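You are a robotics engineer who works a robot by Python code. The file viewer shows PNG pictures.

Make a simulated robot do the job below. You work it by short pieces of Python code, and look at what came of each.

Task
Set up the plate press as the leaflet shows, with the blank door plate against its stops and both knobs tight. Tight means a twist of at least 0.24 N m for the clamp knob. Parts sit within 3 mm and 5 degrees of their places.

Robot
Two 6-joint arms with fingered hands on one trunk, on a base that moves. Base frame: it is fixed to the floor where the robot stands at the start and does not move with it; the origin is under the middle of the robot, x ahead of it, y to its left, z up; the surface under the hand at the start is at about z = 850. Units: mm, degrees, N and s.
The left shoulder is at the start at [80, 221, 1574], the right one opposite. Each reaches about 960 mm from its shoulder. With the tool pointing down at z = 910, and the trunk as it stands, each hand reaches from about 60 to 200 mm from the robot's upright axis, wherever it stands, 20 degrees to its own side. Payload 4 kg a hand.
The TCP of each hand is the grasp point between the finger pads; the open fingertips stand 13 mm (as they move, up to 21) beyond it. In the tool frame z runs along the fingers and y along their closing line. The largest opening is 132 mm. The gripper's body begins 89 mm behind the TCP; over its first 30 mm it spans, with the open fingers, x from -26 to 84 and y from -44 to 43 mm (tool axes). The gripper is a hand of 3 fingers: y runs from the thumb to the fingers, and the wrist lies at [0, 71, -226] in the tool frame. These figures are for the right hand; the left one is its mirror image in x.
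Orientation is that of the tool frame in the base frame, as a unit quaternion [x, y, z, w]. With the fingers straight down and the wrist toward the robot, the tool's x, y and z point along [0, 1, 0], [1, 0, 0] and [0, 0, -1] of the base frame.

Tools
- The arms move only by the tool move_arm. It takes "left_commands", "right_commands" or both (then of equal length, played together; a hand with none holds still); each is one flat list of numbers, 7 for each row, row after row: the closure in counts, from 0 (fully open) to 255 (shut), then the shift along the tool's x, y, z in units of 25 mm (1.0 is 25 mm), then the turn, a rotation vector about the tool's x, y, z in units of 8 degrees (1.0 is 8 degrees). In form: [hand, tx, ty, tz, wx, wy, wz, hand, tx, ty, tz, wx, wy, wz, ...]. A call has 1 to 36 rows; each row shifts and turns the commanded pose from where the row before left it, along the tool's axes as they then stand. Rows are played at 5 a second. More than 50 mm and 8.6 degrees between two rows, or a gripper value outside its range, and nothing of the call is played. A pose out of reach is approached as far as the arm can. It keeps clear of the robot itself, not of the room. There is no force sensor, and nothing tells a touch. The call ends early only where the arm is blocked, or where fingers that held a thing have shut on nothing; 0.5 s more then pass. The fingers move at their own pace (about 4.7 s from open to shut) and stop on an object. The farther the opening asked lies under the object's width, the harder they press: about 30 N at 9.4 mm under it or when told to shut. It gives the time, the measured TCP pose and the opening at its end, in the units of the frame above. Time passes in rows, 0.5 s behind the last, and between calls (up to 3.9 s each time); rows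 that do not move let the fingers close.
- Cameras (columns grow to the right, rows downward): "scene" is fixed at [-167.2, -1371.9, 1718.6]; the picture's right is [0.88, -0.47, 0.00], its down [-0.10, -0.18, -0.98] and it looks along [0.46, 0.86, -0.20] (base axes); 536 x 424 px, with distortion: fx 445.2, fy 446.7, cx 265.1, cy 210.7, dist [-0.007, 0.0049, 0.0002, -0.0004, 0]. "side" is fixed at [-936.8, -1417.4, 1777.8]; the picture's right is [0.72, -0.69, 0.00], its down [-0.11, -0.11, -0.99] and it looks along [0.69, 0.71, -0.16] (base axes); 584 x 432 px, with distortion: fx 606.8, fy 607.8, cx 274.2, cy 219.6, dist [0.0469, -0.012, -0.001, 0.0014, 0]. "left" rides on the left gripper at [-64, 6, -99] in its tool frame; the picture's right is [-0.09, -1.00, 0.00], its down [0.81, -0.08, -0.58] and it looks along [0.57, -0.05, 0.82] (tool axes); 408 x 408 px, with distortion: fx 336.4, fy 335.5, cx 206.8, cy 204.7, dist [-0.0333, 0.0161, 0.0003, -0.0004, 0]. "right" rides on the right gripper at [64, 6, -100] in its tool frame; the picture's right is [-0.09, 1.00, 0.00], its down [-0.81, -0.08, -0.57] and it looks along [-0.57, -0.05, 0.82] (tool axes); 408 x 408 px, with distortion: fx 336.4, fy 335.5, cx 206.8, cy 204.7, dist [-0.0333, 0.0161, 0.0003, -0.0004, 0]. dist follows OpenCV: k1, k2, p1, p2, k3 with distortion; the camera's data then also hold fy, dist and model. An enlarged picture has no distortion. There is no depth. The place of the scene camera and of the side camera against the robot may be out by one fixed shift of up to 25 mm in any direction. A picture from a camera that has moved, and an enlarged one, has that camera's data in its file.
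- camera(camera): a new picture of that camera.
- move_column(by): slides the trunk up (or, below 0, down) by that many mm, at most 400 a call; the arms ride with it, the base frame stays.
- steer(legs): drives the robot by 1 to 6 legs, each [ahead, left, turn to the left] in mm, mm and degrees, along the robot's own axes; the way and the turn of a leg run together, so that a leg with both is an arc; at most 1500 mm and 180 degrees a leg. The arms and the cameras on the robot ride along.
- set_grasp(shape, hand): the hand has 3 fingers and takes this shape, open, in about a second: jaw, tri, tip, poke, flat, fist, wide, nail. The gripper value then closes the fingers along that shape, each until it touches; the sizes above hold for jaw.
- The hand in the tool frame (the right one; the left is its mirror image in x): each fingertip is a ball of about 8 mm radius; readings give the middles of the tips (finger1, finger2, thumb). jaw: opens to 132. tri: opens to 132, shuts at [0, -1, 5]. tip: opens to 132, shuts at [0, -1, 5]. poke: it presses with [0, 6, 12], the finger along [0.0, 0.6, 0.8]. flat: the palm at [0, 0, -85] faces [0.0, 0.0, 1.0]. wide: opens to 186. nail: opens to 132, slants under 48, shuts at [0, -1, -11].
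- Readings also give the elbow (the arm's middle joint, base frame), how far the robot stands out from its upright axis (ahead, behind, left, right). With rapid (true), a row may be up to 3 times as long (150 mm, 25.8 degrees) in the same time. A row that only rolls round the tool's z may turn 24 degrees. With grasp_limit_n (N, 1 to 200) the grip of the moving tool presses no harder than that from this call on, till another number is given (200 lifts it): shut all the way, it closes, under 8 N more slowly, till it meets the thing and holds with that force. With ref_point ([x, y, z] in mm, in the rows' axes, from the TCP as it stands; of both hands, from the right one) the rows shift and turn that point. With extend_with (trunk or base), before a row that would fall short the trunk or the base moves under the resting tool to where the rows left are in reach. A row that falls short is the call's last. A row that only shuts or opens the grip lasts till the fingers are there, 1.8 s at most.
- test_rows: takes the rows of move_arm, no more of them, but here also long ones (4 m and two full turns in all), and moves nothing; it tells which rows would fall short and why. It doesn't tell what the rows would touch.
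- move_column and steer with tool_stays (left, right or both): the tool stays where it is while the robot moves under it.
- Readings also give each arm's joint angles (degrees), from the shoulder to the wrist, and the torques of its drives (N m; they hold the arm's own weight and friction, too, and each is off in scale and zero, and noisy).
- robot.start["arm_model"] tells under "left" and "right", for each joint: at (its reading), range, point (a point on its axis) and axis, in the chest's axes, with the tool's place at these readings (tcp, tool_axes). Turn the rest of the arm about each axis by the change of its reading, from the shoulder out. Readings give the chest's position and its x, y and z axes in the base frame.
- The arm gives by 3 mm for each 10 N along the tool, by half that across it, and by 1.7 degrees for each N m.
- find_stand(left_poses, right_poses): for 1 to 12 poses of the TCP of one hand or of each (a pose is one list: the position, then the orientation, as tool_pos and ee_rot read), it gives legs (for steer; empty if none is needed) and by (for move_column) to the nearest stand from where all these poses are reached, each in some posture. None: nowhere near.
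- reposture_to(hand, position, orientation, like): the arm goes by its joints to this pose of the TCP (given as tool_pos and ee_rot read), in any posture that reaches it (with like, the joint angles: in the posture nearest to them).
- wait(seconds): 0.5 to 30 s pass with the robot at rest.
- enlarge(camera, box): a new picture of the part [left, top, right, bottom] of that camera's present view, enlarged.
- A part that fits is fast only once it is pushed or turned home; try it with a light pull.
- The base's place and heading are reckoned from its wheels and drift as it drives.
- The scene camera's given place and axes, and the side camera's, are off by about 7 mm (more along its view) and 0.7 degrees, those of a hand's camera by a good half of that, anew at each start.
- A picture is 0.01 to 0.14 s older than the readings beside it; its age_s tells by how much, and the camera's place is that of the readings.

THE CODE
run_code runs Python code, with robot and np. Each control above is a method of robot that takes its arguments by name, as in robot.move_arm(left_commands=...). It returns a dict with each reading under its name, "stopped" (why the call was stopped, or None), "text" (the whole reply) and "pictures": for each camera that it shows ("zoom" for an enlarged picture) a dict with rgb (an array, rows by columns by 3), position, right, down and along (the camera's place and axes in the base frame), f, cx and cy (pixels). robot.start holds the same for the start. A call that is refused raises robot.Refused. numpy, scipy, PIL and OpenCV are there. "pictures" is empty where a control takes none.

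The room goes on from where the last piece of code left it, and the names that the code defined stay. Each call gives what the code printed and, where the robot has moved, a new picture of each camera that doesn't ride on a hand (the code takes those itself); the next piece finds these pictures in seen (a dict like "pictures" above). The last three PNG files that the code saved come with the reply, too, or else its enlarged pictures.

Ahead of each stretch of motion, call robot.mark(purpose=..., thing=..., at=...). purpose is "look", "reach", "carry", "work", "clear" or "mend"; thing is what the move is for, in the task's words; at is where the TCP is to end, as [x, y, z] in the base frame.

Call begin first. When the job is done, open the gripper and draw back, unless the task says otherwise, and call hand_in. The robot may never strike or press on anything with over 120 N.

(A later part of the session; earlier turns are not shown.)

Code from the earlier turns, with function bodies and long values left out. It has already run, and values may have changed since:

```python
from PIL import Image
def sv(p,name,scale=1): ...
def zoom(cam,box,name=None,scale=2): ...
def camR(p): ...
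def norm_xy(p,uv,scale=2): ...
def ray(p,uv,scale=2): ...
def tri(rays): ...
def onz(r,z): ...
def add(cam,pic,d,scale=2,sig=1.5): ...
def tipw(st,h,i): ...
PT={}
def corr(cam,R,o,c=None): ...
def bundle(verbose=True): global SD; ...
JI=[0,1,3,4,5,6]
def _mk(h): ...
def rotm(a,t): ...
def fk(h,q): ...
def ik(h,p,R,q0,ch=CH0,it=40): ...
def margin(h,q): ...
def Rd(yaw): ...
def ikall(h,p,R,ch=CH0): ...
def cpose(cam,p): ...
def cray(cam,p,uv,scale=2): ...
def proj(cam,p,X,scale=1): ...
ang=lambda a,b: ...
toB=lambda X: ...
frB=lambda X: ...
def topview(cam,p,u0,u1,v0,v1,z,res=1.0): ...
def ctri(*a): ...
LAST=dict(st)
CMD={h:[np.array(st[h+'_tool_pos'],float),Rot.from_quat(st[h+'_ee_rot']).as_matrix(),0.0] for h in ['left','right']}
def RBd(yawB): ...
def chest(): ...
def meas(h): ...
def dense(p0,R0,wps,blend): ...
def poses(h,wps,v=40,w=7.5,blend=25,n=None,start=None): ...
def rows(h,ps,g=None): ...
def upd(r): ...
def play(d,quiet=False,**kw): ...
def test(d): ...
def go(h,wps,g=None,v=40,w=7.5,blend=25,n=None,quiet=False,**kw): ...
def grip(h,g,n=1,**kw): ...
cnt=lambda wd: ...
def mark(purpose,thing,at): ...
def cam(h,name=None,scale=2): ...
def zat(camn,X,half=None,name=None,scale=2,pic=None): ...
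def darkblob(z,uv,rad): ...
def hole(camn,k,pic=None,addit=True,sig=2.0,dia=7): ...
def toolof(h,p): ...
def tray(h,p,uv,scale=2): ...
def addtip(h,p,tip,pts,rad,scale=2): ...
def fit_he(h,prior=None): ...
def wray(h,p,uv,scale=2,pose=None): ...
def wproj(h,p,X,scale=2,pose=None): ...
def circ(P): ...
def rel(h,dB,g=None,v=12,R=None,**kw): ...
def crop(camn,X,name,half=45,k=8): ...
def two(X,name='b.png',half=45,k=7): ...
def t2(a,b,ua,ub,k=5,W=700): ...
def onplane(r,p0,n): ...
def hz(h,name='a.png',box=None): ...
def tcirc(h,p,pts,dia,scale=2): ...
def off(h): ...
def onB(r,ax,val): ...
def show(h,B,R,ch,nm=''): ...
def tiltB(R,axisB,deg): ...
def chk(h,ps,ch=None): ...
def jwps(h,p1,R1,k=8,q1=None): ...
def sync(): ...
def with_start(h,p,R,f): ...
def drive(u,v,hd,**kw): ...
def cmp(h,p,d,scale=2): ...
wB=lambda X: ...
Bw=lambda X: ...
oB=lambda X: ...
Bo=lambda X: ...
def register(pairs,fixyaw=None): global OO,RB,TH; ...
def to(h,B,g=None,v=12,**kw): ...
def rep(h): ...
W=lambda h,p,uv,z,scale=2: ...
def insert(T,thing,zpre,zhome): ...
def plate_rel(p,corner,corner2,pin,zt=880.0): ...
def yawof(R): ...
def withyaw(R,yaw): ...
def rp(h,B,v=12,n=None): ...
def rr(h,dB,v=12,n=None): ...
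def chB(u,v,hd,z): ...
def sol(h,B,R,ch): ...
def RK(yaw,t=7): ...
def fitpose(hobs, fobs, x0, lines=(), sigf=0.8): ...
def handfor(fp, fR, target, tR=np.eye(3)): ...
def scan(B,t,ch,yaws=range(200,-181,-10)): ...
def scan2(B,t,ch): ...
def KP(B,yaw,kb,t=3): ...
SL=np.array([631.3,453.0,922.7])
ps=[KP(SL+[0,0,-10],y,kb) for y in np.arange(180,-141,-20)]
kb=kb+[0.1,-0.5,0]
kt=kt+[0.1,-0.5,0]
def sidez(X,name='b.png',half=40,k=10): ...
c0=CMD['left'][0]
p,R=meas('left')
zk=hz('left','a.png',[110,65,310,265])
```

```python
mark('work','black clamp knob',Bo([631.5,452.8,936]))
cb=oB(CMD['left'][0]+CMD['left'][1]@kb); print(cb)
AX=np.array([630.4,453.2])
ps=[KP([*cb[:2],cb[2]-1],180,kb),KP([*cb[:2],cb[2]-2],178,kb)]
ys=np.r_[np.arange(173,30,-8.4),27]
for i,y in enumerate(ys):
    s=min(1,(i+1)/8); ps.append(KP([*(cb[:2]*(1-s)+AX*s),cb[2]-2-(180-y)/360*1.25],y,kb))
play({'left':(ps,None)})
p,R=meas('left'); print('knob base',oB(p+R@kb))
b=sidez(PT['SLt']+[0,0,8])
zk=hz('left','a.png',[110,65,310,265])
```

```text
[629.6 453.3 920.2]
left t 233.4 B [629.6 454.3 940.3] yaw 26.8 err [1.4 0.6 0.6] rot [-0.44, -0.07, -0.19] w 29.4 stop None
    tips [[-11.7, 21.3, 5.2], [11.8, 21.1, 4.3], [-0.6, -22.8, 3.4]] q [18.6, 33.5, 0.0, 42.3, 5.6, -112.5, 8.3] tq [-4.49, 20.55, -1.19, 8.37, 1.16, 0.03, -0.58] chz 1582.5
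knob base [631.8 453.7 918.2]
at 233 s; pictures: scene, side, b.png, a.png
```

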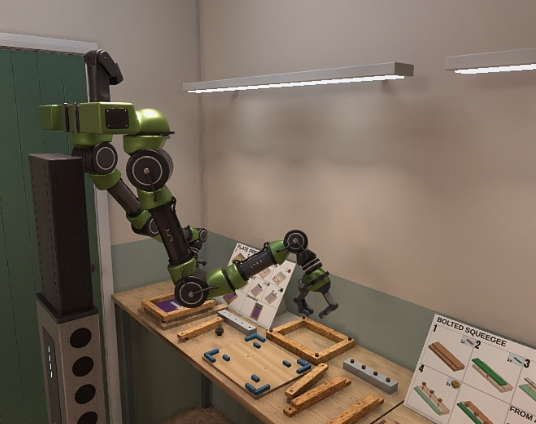

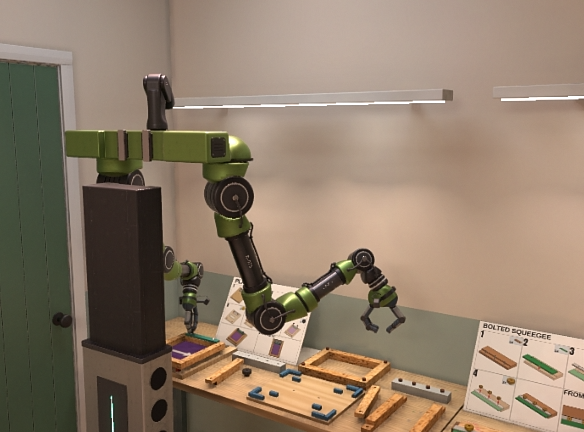

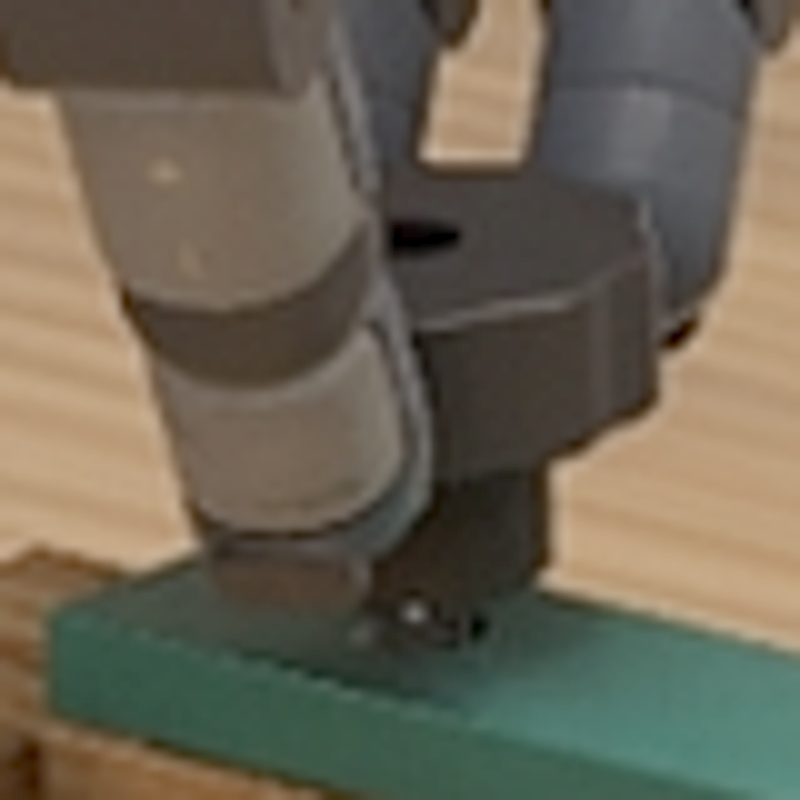

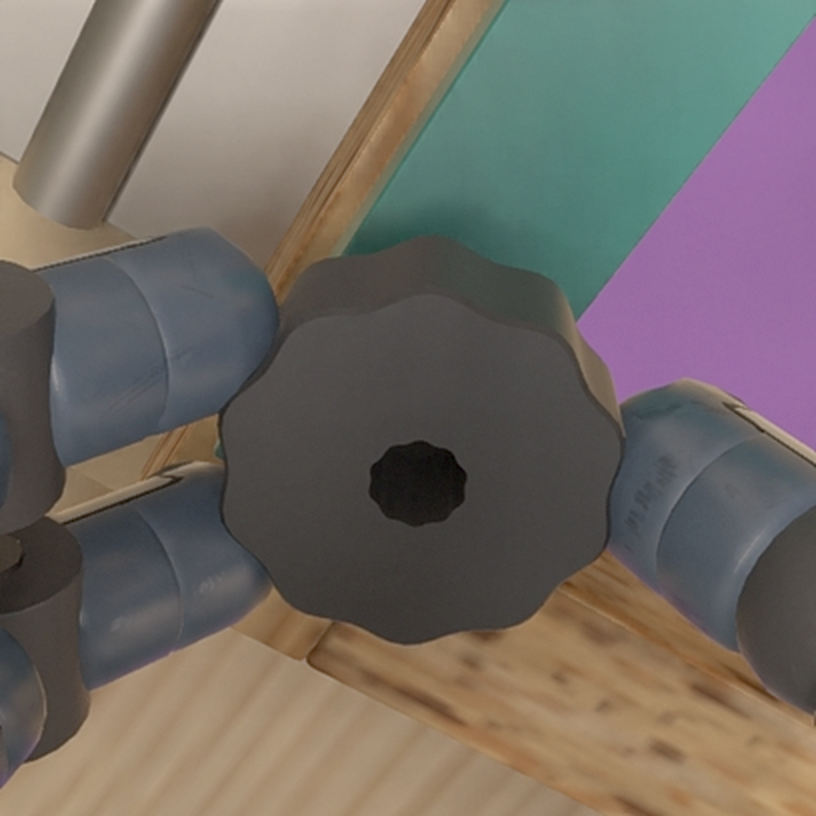

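```python
def wrench(n=1):
    T=[np.array(LAST['left_joint torques'])]
    q=np.array(LAST['left_joint angles'])[JI]; x,Rr,axs,pts=fk('left',q); tq=np.mean(T,0)[JI]
    M=np.linalg.solve(np.array(axs)[3:],tq[3:]-[0.05,0,0.03]); Mt=Rr.T@M
    d=np.array([0,-71,226+5.]); print('wrist moment (tool)',np.round(Mt,2).tolist(),'twist',round(Mt@d/d[2],2))
wrench()
cb=oB(CMD['left'][0]+CMD['left'][1]@kb); print(cb)
AX=np.array([630.6,453.8])
ys=np.r_[np.arange(22,-145,-8.4),-145,-149]; ps=[]
for i,y in enumerate(ys):
    s=min(1,(i+1)/4); ps.append(KP([*(cb[:2]*(1-s)+AX*s),cb[2]-1.0*s-(27-y)/360*1.25],y,kb))
chk('left',ps)
play({'left':(ps,None)}); wrench()
p,R=meas('left'); print('knob base',oB(p+R@kb))
b=sidez(PT['SLt']+[0,0,8])
zk=hz('left','a.png',[110,65,310,265])
```

```text
wrist moment (tool) [0.11, -1.11, -0.14] twist 0.2
[630.4 453.2 917.6]
left [4, 4, 4, 5, 6, 8, 10, 12, 15, 19, 22, 26, 31, 35, 40, 44, 49, 47, 37, 27, 17, 12] [  16.   12.   75.  -12.  -51. -160.]
left t 238.4 B [635.1 452.9 938.8] yaw -149.4 err [ 2.3 -0.6  0.7] rot [-0.07, -0.29, -0.37] w 29.4 stop None
    tips [[-11.4, 23.4, 5.8], [12.0, 21.6, 4.9], [-0.6, -21.7, 3.0]] q [15.7, 11.1, 0.0, 76.4, -10.8, -51.6, -161.3] tq [-0.84, 16.17, -0.96, 10.41, -0.13, 1.08, 0.01] chz 1582.6
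wrist moment (tool) [1.09, 0.1, 0.11] twist 0.08
knob base [633.  453.2 916.7]
at 238 s; pictures: scene, side, b.png, a.png
```

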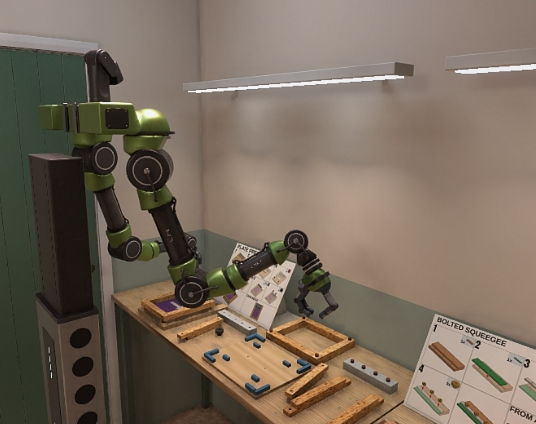

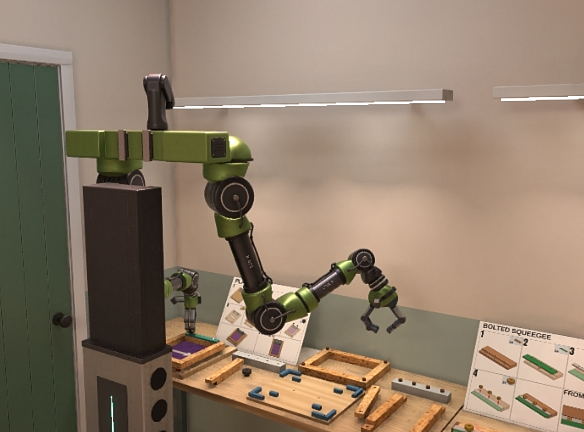

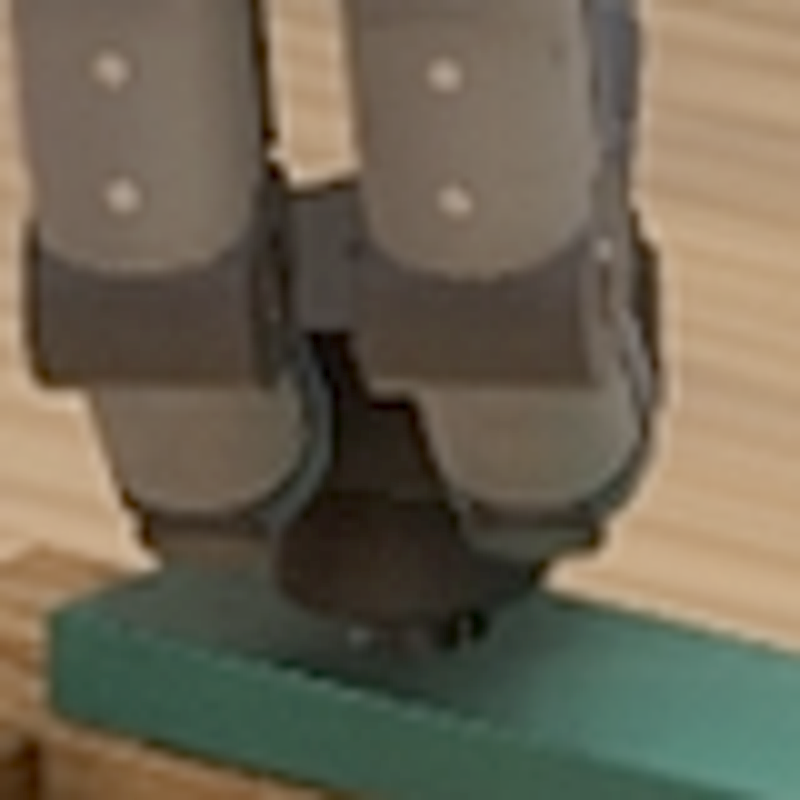

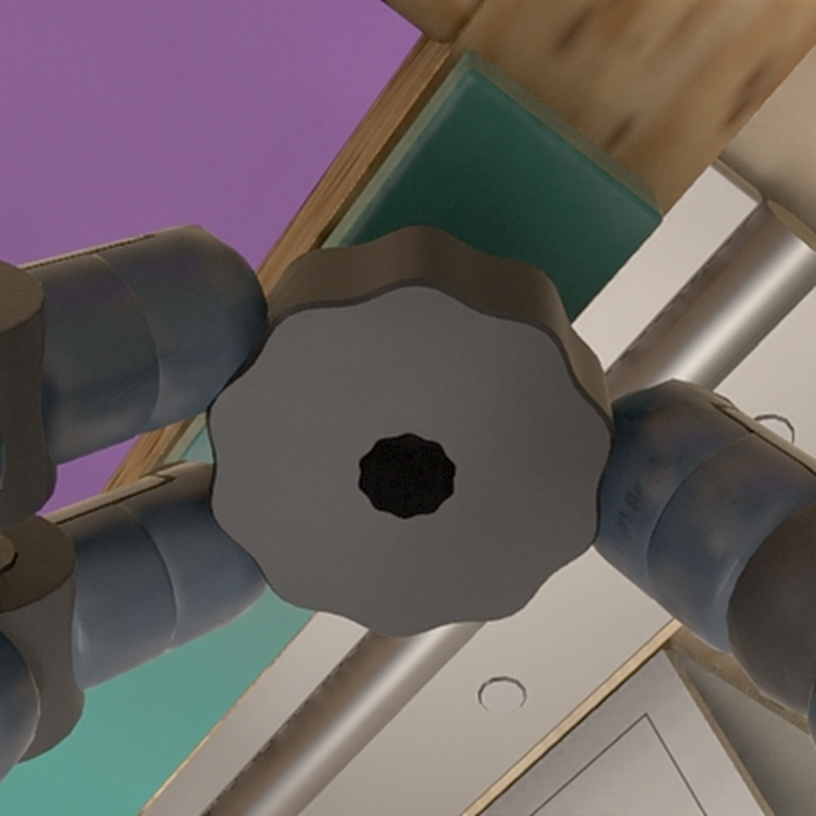

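```python
AX=np.array([630.3,453.6])
def rewind_poses(y0,y1,z,step=15):
    n=int(np.ceil((y1-y0-24)/step)); ys=np.r_[y0+4,np.linspace(y0+12,y1-12,n+1),y1-4,y1]
    P=Bo([*AX,z]); ps=[(P,RK(y,0)) for y in ys]
    return ps
ps=rewind_poses(-149,175,938.2); chk('left',ps); test({'left':(ps,None)})
grip('left',cnt(52),1); wrench()
b=sidez(PT['SLt']+[0,0,8])
zk=hz('left','a.png',[110,65,310,265])
```

```text
left [18, 30, 48, 46, 37, 29, 22, 15, 11, 8, 7, 7, 7, 7, 9, 12, 17, 24, 32, 41, 49, 42, 32, 26] [ 21.  10.  76.  21. -52. 146.]
every row is in reach
left fingertips at the last pose, as now bent (base frame): [[499.0, 583.0, 935.0], [503.0, 560.0, 935.0], [545.0, 577.0, 937.0]]
left t 239.6 B [635.2 453.9 941.1] yaw -149.2 err [2.4 0.4 3. ] rot [-0.29, -0.41, -0.22] w 51.1 stop None
    tips [[-11.8, 34.2, 6.3], [12.1, 34.7, 5.2], [-0.4, -34.8, 4.0]] q [15.8, 11.1, 0.0, 76.5, -10.8, -51.8, -161.1] tq [-0.93, 12.72, -0.69, 8.54, -0.02, 0.47, 0.11] chz 1582.6
wrist moment (tool) [0.49, 0.06, -0.06] twist -0.07
at 240 s; pictures: scene, side, b.png, a.png
```

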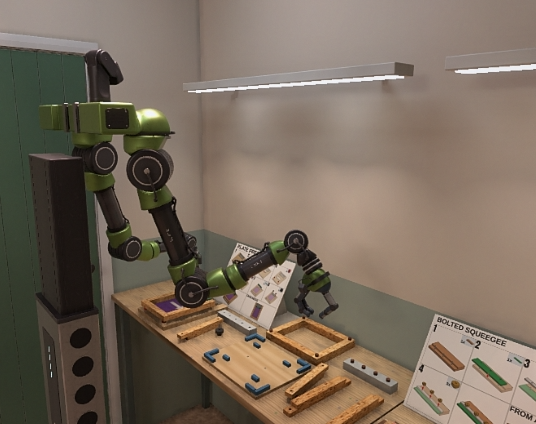

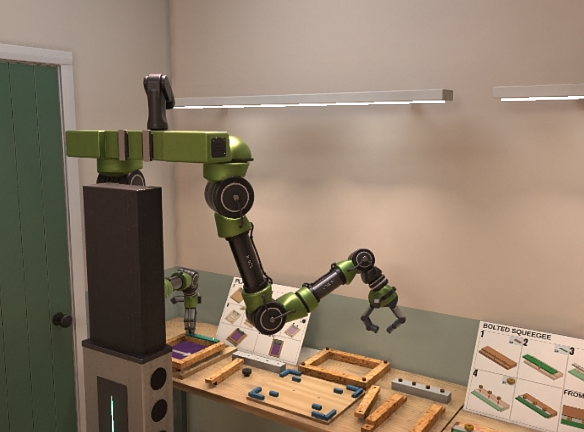

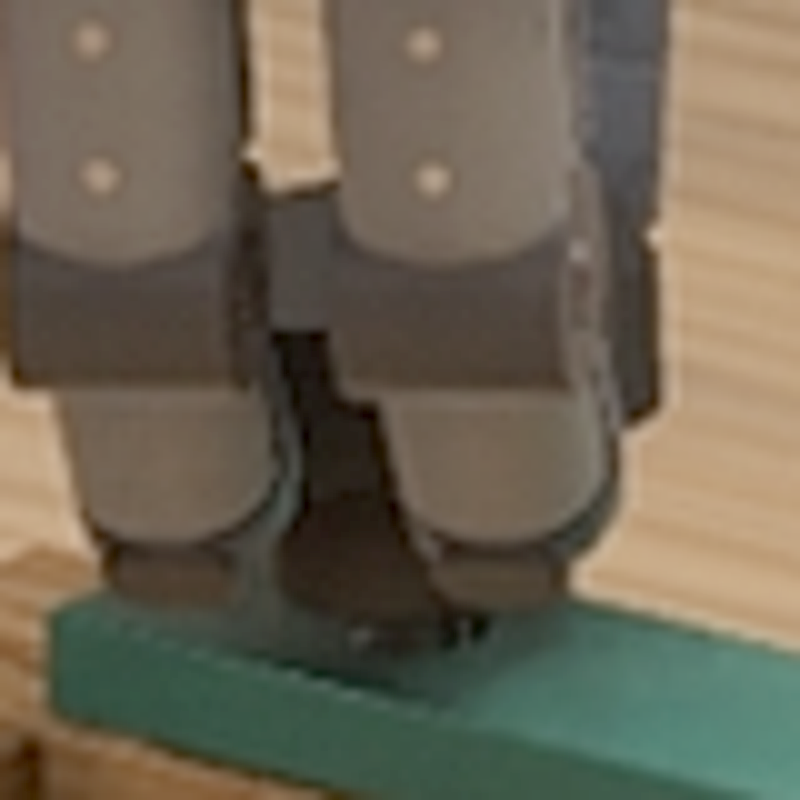

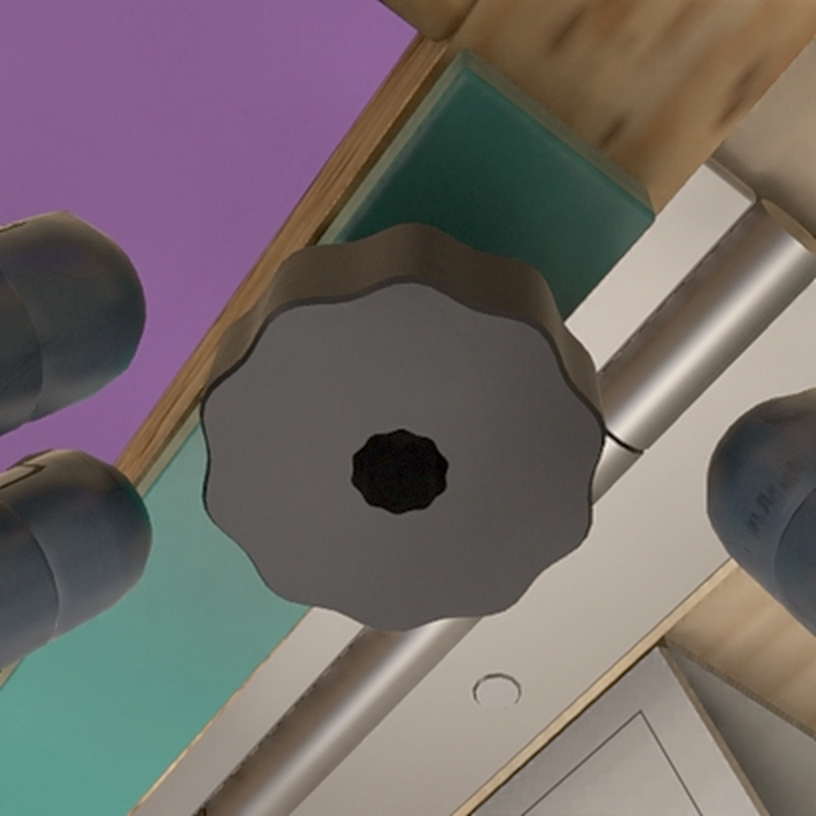

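```python
AX=np.array([629.5,453.5]); k0=np.array([-1.3,1.9,0.])
def KQ(z,yaw): return KP([*AX,z],yaw,k0,0)
ps=rewind_poses(-149,175,938.0); ps[-2]=KQ(938,171); ps[-1]=KQ(938,175)
play({'left':(ps,None)}); wrench()
b=sidez(PT['SLt']+[0,0,8])
zk=hz('left','a.png',[110,65,310,265])
```

```text
left t 245.0 B [634.6 451.7 940.1] yaw 174.8 err [ 3.3 -0.4  2.1] rot [0.11, -0.35, -0.24] w 51.5 stop None
    tips [[-11.8, 34.2, 6.3], [12.1, 34.7, 5.2], [0.5, -35.2, 3.4]] q [20.8, 9.6, 0.0, 77.9, 21.2, -51.9, 146.1] tq [-2.2, 11.78, -0.51, 8.26, 0.15, 0.46, 0.14] chz 1582.6
wrist moment (tool) [0.4, -0.1, -0.23] twist -0.2
at 245 s; pictures: scene, side, b.png, a.png
```

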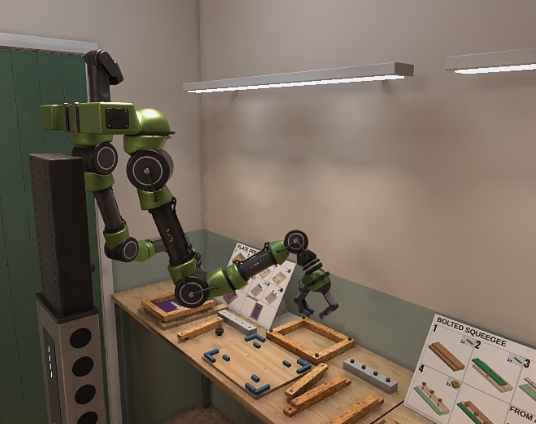

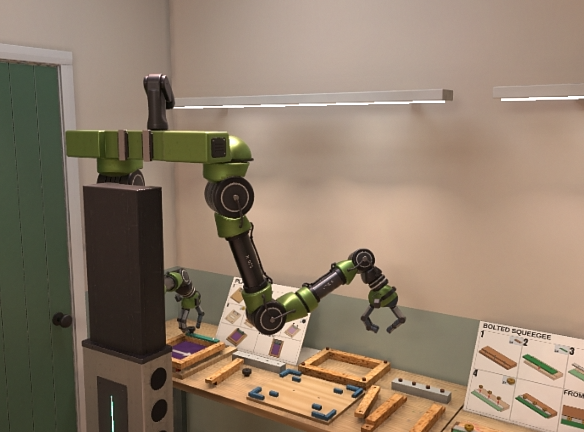

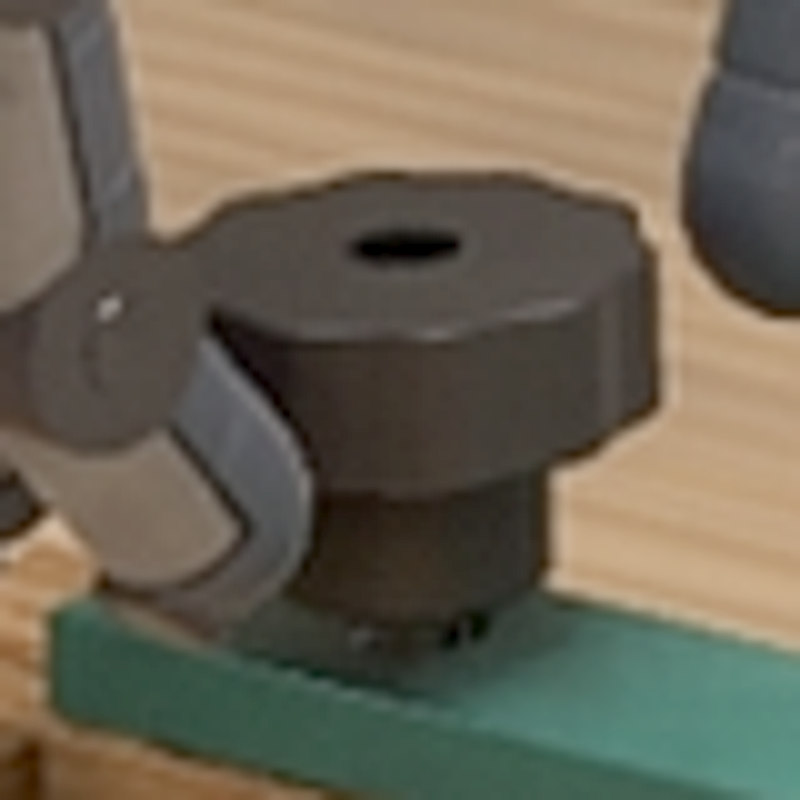

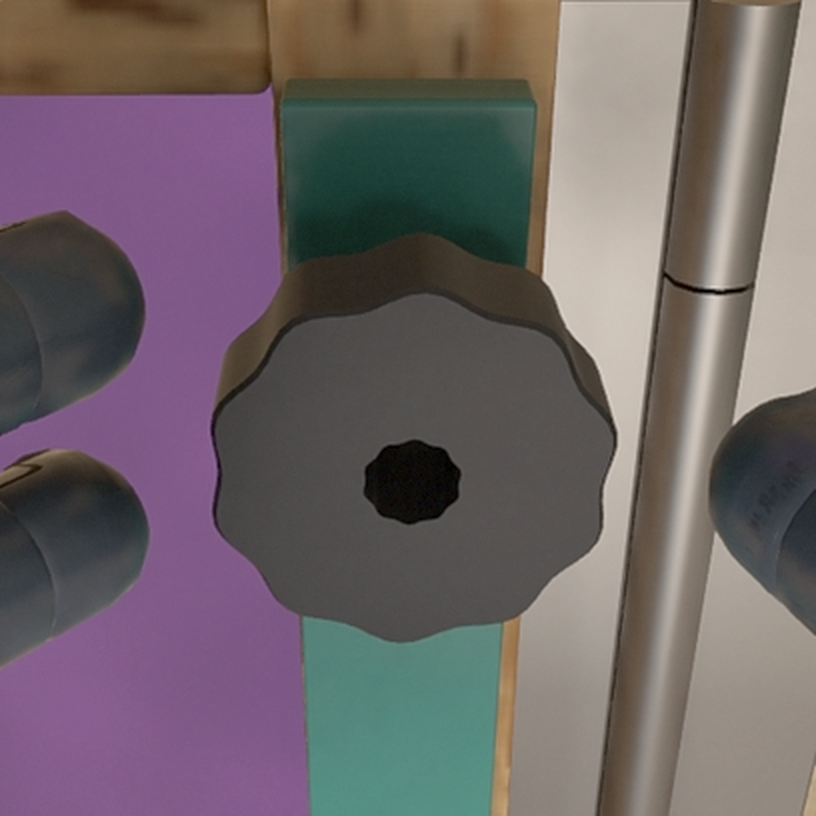

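```python
grip('left',255,1,grasp_limit_n=12); wrench()
def stroke(y0,y1,z0,pitch=2.2,step=10):
    n=int(np.ceil((y0-y1-10)/step)); ys=np.r_[np.linspace(y0-5,y1+5,n+1),y1]
    return [KQ(z0-(y0-y)/360*pitch,y) for y in ys]
AX=np.array([629.3,453.7])
try:
    play({'left':(stroke(175,-149,938),None)})
except robot.Refused as e:
    print('refused',e)
    play({'left':(stroke(175,-113,938,step=8.5),None)})
wrench()
b=sidez(PT['SLt']+[0,0,8])
zk=hz('left','a.png',[110,65,310,265])
```

```text
left t 246.7 B [633.4 451.9 938.9] yaw 174.8 err [ 2.2 -0.1  0.9] rot [-0.02, -0.16, -0.24] w 28.5 stop None
    tips [[-12.1, 22.6, 6.3], [11.6, 21.7, 4.9], [0.1, -22.8, 4.3]] q [20.8, 9.7, 0.0, 77.7, 21.3, -52.0, 145.9] tq [-1.83, 13.32, -0.74, 8.63, 0.18, 0.7, -0.03] chz 1582.6
wrist moment (tool) [0.7, -0.2, -0.09] twist -0.03
left t 254.1 B [633.3 453.5 937.7] yaw -149.2 err [ 1.7 -0.1  1.7] rot [-0.07, -0.09, -0.23] w 29.7 stop None
    tips [[-12.2, 21.8, 5.4], [11.1, 20.6, 5.2], [-0.3, -22.1, 3.2]] q [15.2, 9.2, 0.0, 78.0, -13.0, -48.8, -159.3] tq [-1.12, 10.38, -1.08, 8.23, 0.02, 0.29, -0.01] chz 1582.6
wrist moment (tool) [0.27, 0.05, 0.09] twist 0.08
at 254 s; pictures: scene, side, b.png, a.png
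```

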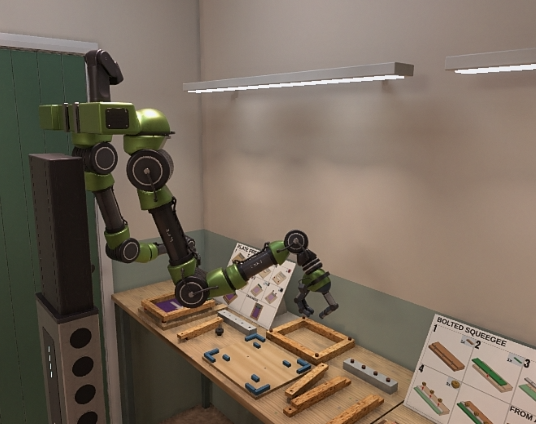

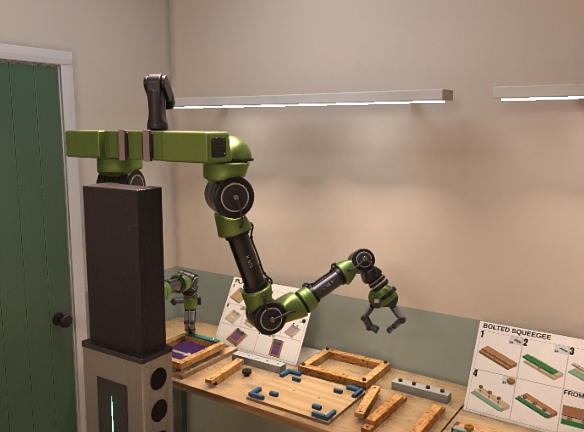

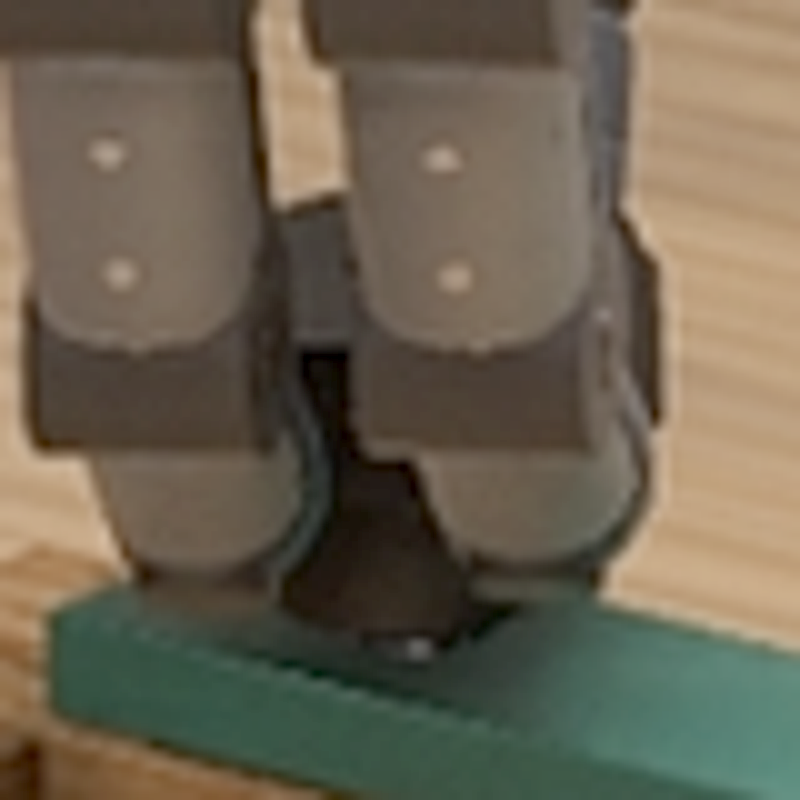

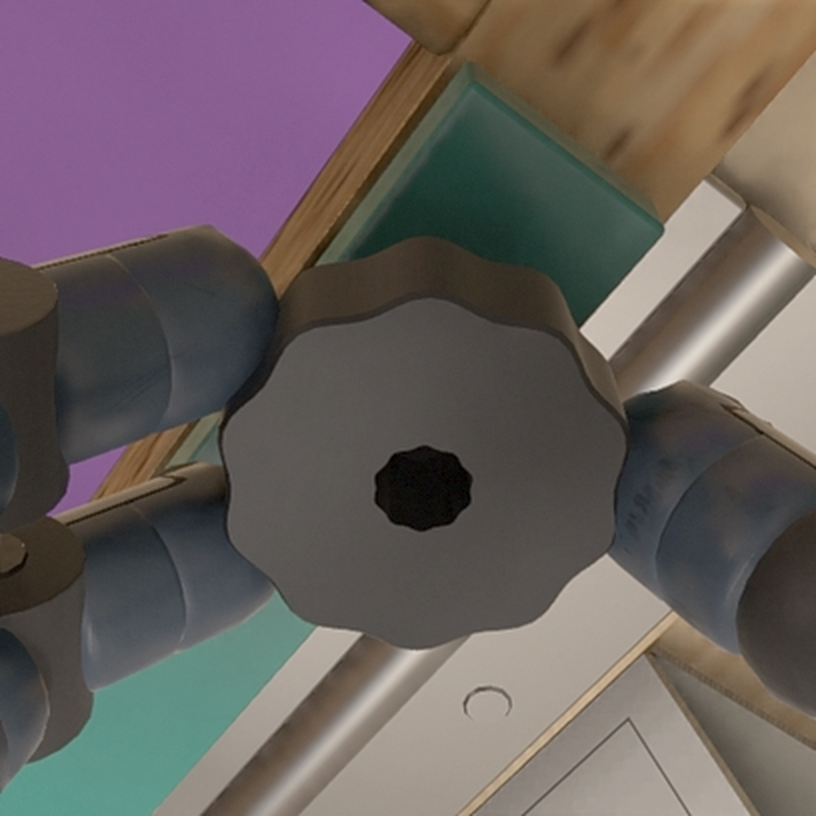

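```python
def rewind(y0,y1,z,wd=50):
    ps=rewind_poses(y0,y1,z,18); ps[-2]=KQ(z,y1-4); ps[-1]=KQ(z,y1)
    return play({'left':([tuple(CMD['left'][:2])]+ps,cnt(wd))})
def turn(y0,y1,z,F=12,step=11):
    r=play({'left':([tuple(CMD['left'][:2])]+stroke(y0,y1,z,1.25,step),255)},grasp_limit_n=F); wrench(); return r
AX=np.array([629.2,453.6])
rewind(-149,175,936.9)
b=sidez(PT['SLt']+[0,0,8],'c.png')
turn(175,-149,936.9)
b=sidez(PT['SLt']+[0,0,8])
zk=hz('left','a.png',[110,65,310,265])
```

```text
left t 260.1 B [632.8 450.5 938.5] yaw 174.9 err [ 1.8 -1.6  1.6] rot [-0.09, -0.07, -0.08] w 50.0 stop None
    tips [[-12.3, 32.5, 4.6], [12.1, 32.7, 4.9], [-0.1, -33.3, 4.4]] q [20.8, 9.7, 0.0, 77.5, 21.3, -52.0, 146.2] tq [-1.85, 12.25, -0.61, 8.85, 0.16, 0.38, 0.09] chz 1582.6
left t 268.1 B [633.8 452.8 937.3] yaw -149.2 err [ 2.3 -0.7  1.5] rot [-0.16, -0.03, -0.23] w 27.9 stop None
    tips [[-11.4, 22.4, 4.7], [11.4, 20.5, 5.1], [-0.1, -22.0, 4.4]] q [15.2, 9.3, 0.0, 77.9, -12.9, -48.9, -159.5] tq [0.38, 11.27, -0.62, 8.96, -0.6, -0.03, -0.3] chz 1582.1
wrist moment (tool) [0.17, -0.63, -0.1] twist 0.09
at 268 s; pictures: scene, side, c.png, b.png, a.png
```

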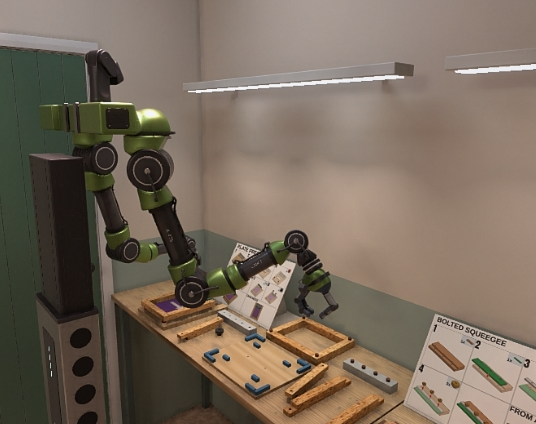

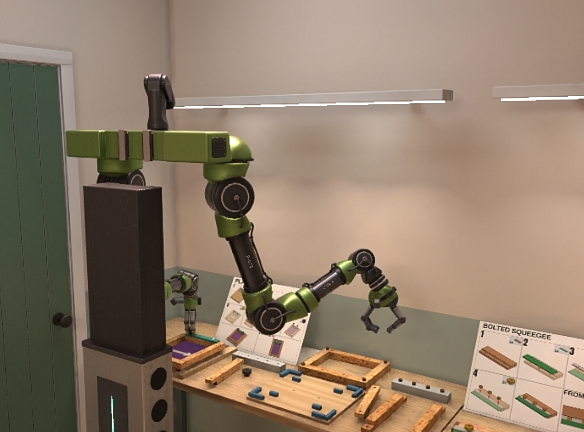

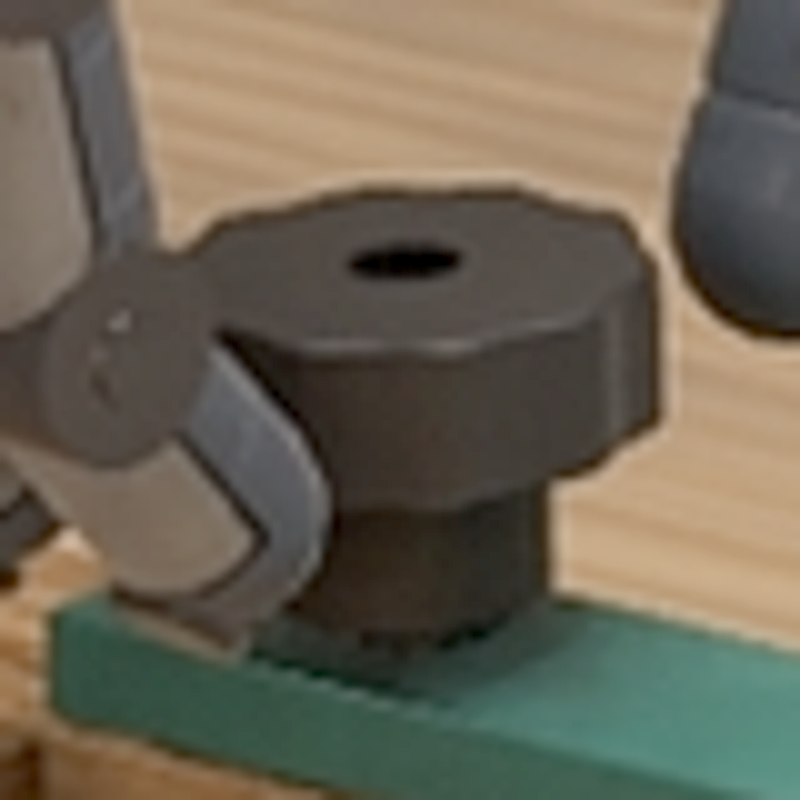

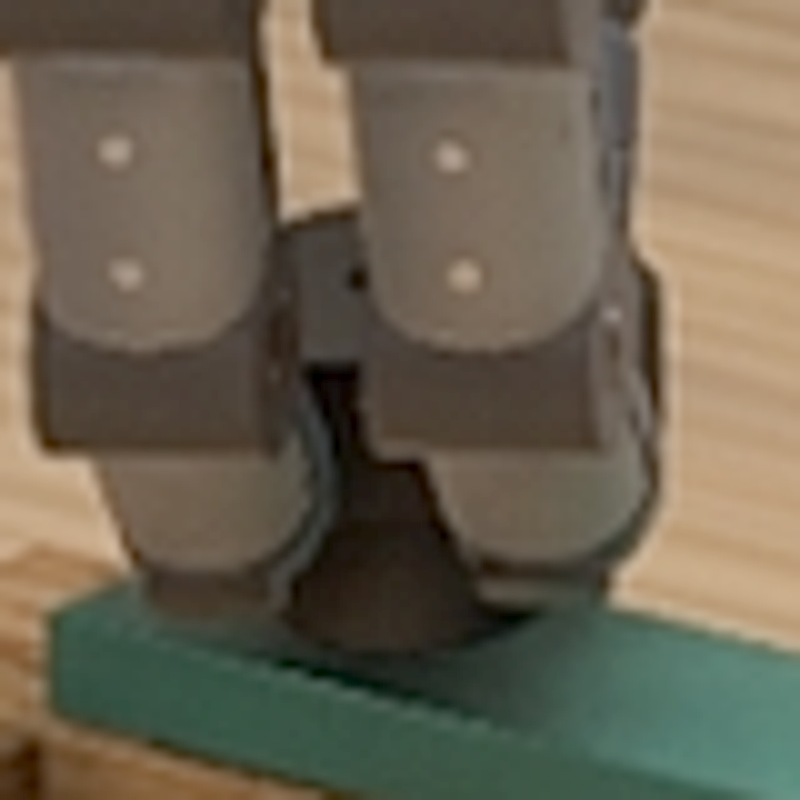

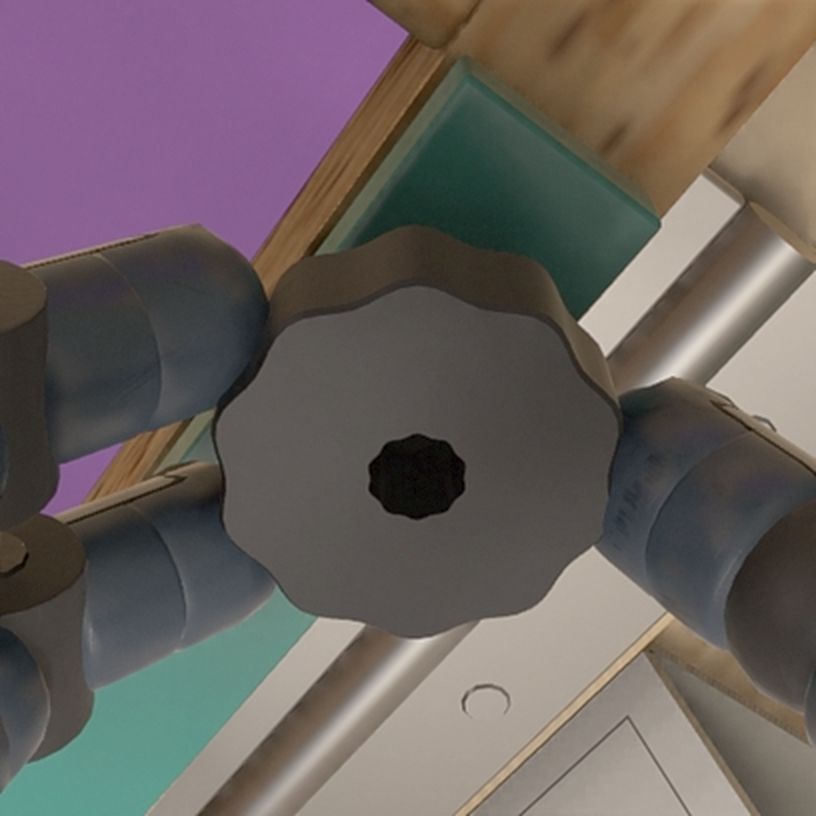

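```python
AX=np.array([629.4,453.4])
rewind(-149,177,935.8)
b=sidez(PT['SLt']+[0,0,8],'c.png')
turn(177,-60,935.8)
b=sidez(PT['SLt']+[0,0,8])
zk=hz('left','a.png',[110,65,310,265])
```

```text
left t 273.9 B [634.2 451.2 937.4] yaw 176.6 err [ 3.  -0.9  1.6] rot [-0.27, -0.21, -0.37] w 49.2 stop None
    tips [[-13.0, 32.4, 5.0], [12.2, 33.3, 4.7], [0.6, -33.6, 4.2]] q [20.6, 9.8, 0.0, 77.3, 20.2, -51.2, 148.3] tq [-2.04, 12.34, -1.11, 8.69, 0.08, 0.57, 0.11] chz 1582.1
left t 280.2 B [632.4 455.2 936.6] yaw -60.0 err [ 2.8 -0.5  1.6] rot [-0.51, 0.27, -0.0] w 26.8 stop None
    tips [[-11.7, 23.5, 5.9], [12.1, 20.9, 5.3], [0.1, -22.4, 4.4]] q [10.3, 25.6, 0.0, 54.6, -37.0, -94.8, -68.9] tq [-3.51, 16.26, -0.61, 7.71, 0.06, -0.54, -0.28] chz 1582.2
wrist moment (tool) [0.21, -0.58, -0.08] twist 0.1
at 280 s; pictures: scene, side, c.png, b.png, a.png
```

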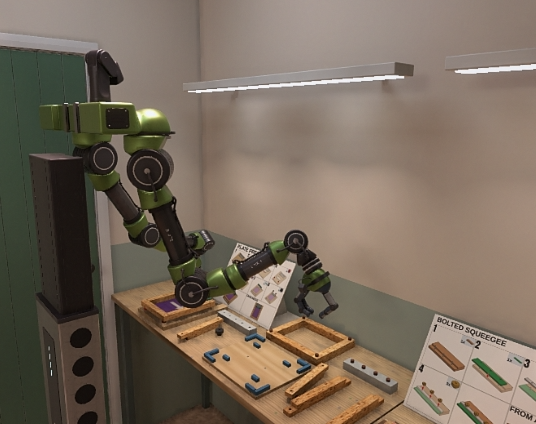

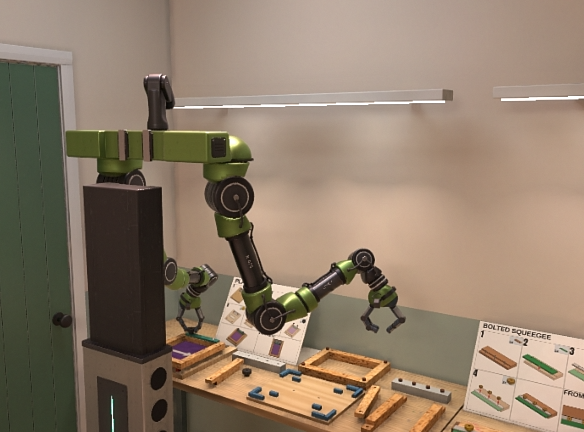

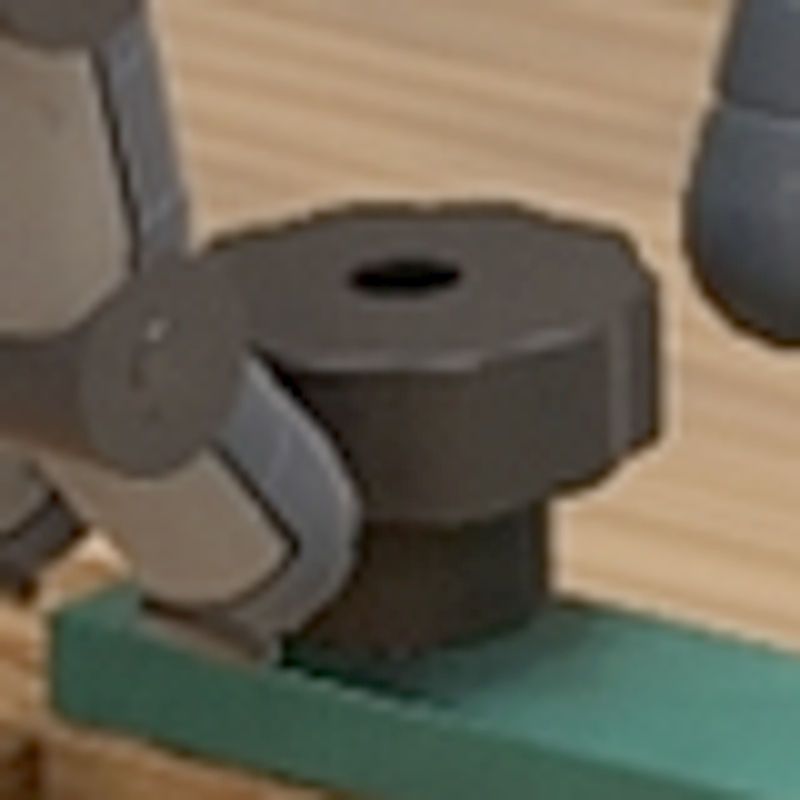

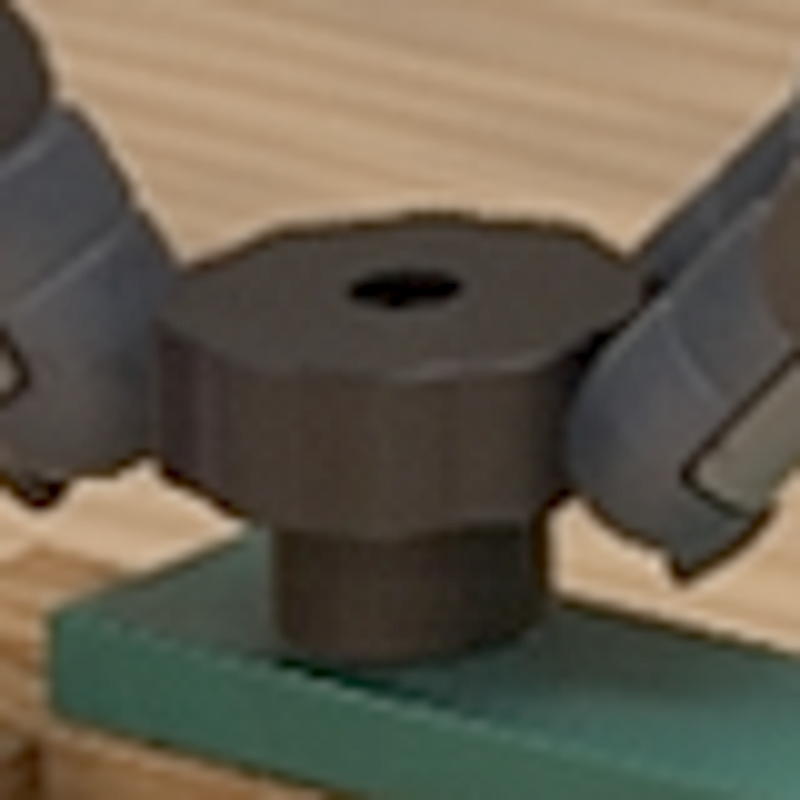

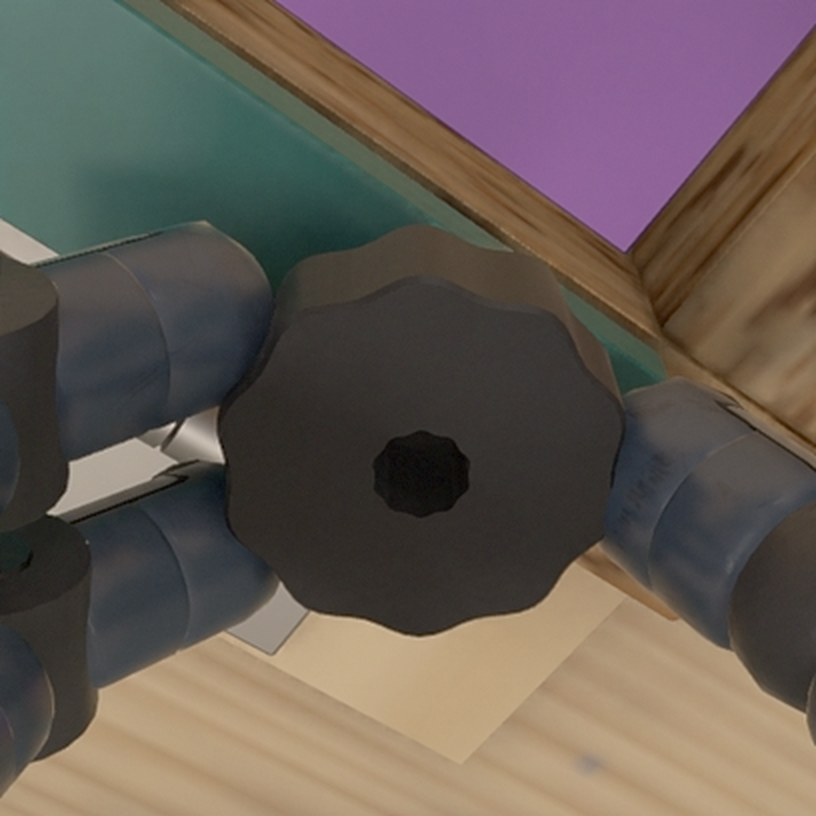

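```python
z=CMD['left'][0][2]
play({'left':(stroke(-60,-149,z,1.25,10),None)}); wrench()
b=sidez(PT['SLt']+[0,0,8])
zk=hz('left','a.png',[110,65,310,265])
r=robot.camera(camera='left'); print([k for k in r.keys()])
```

```text
left t 283.5 B [634.9 451.4 936.9] yaw -149.0 err [ 3.2 -1.9  2.2] rot [-0.04, -0.25, -0.02] w 28.0 stop None
    tips [[-12.0, 22.1, 5.0], [12.1, 20.9, 5.3], [0.1, -22.4, 4.4]] q [15.2, 9.1, 0.0, 78.1, -13.1, -48.6, -159.0] tq [-1.64, 14.75, -1.08, 10.84, -0.36, 0.49, -0.03] chz 1582.2
wrist moment (tool) [0.63, -0.26, -0.14] twist -0.06
['stopped', 'text', 'taken', 'pictures']
at 284 s; pictures: scene, side, b.png, a.png
```

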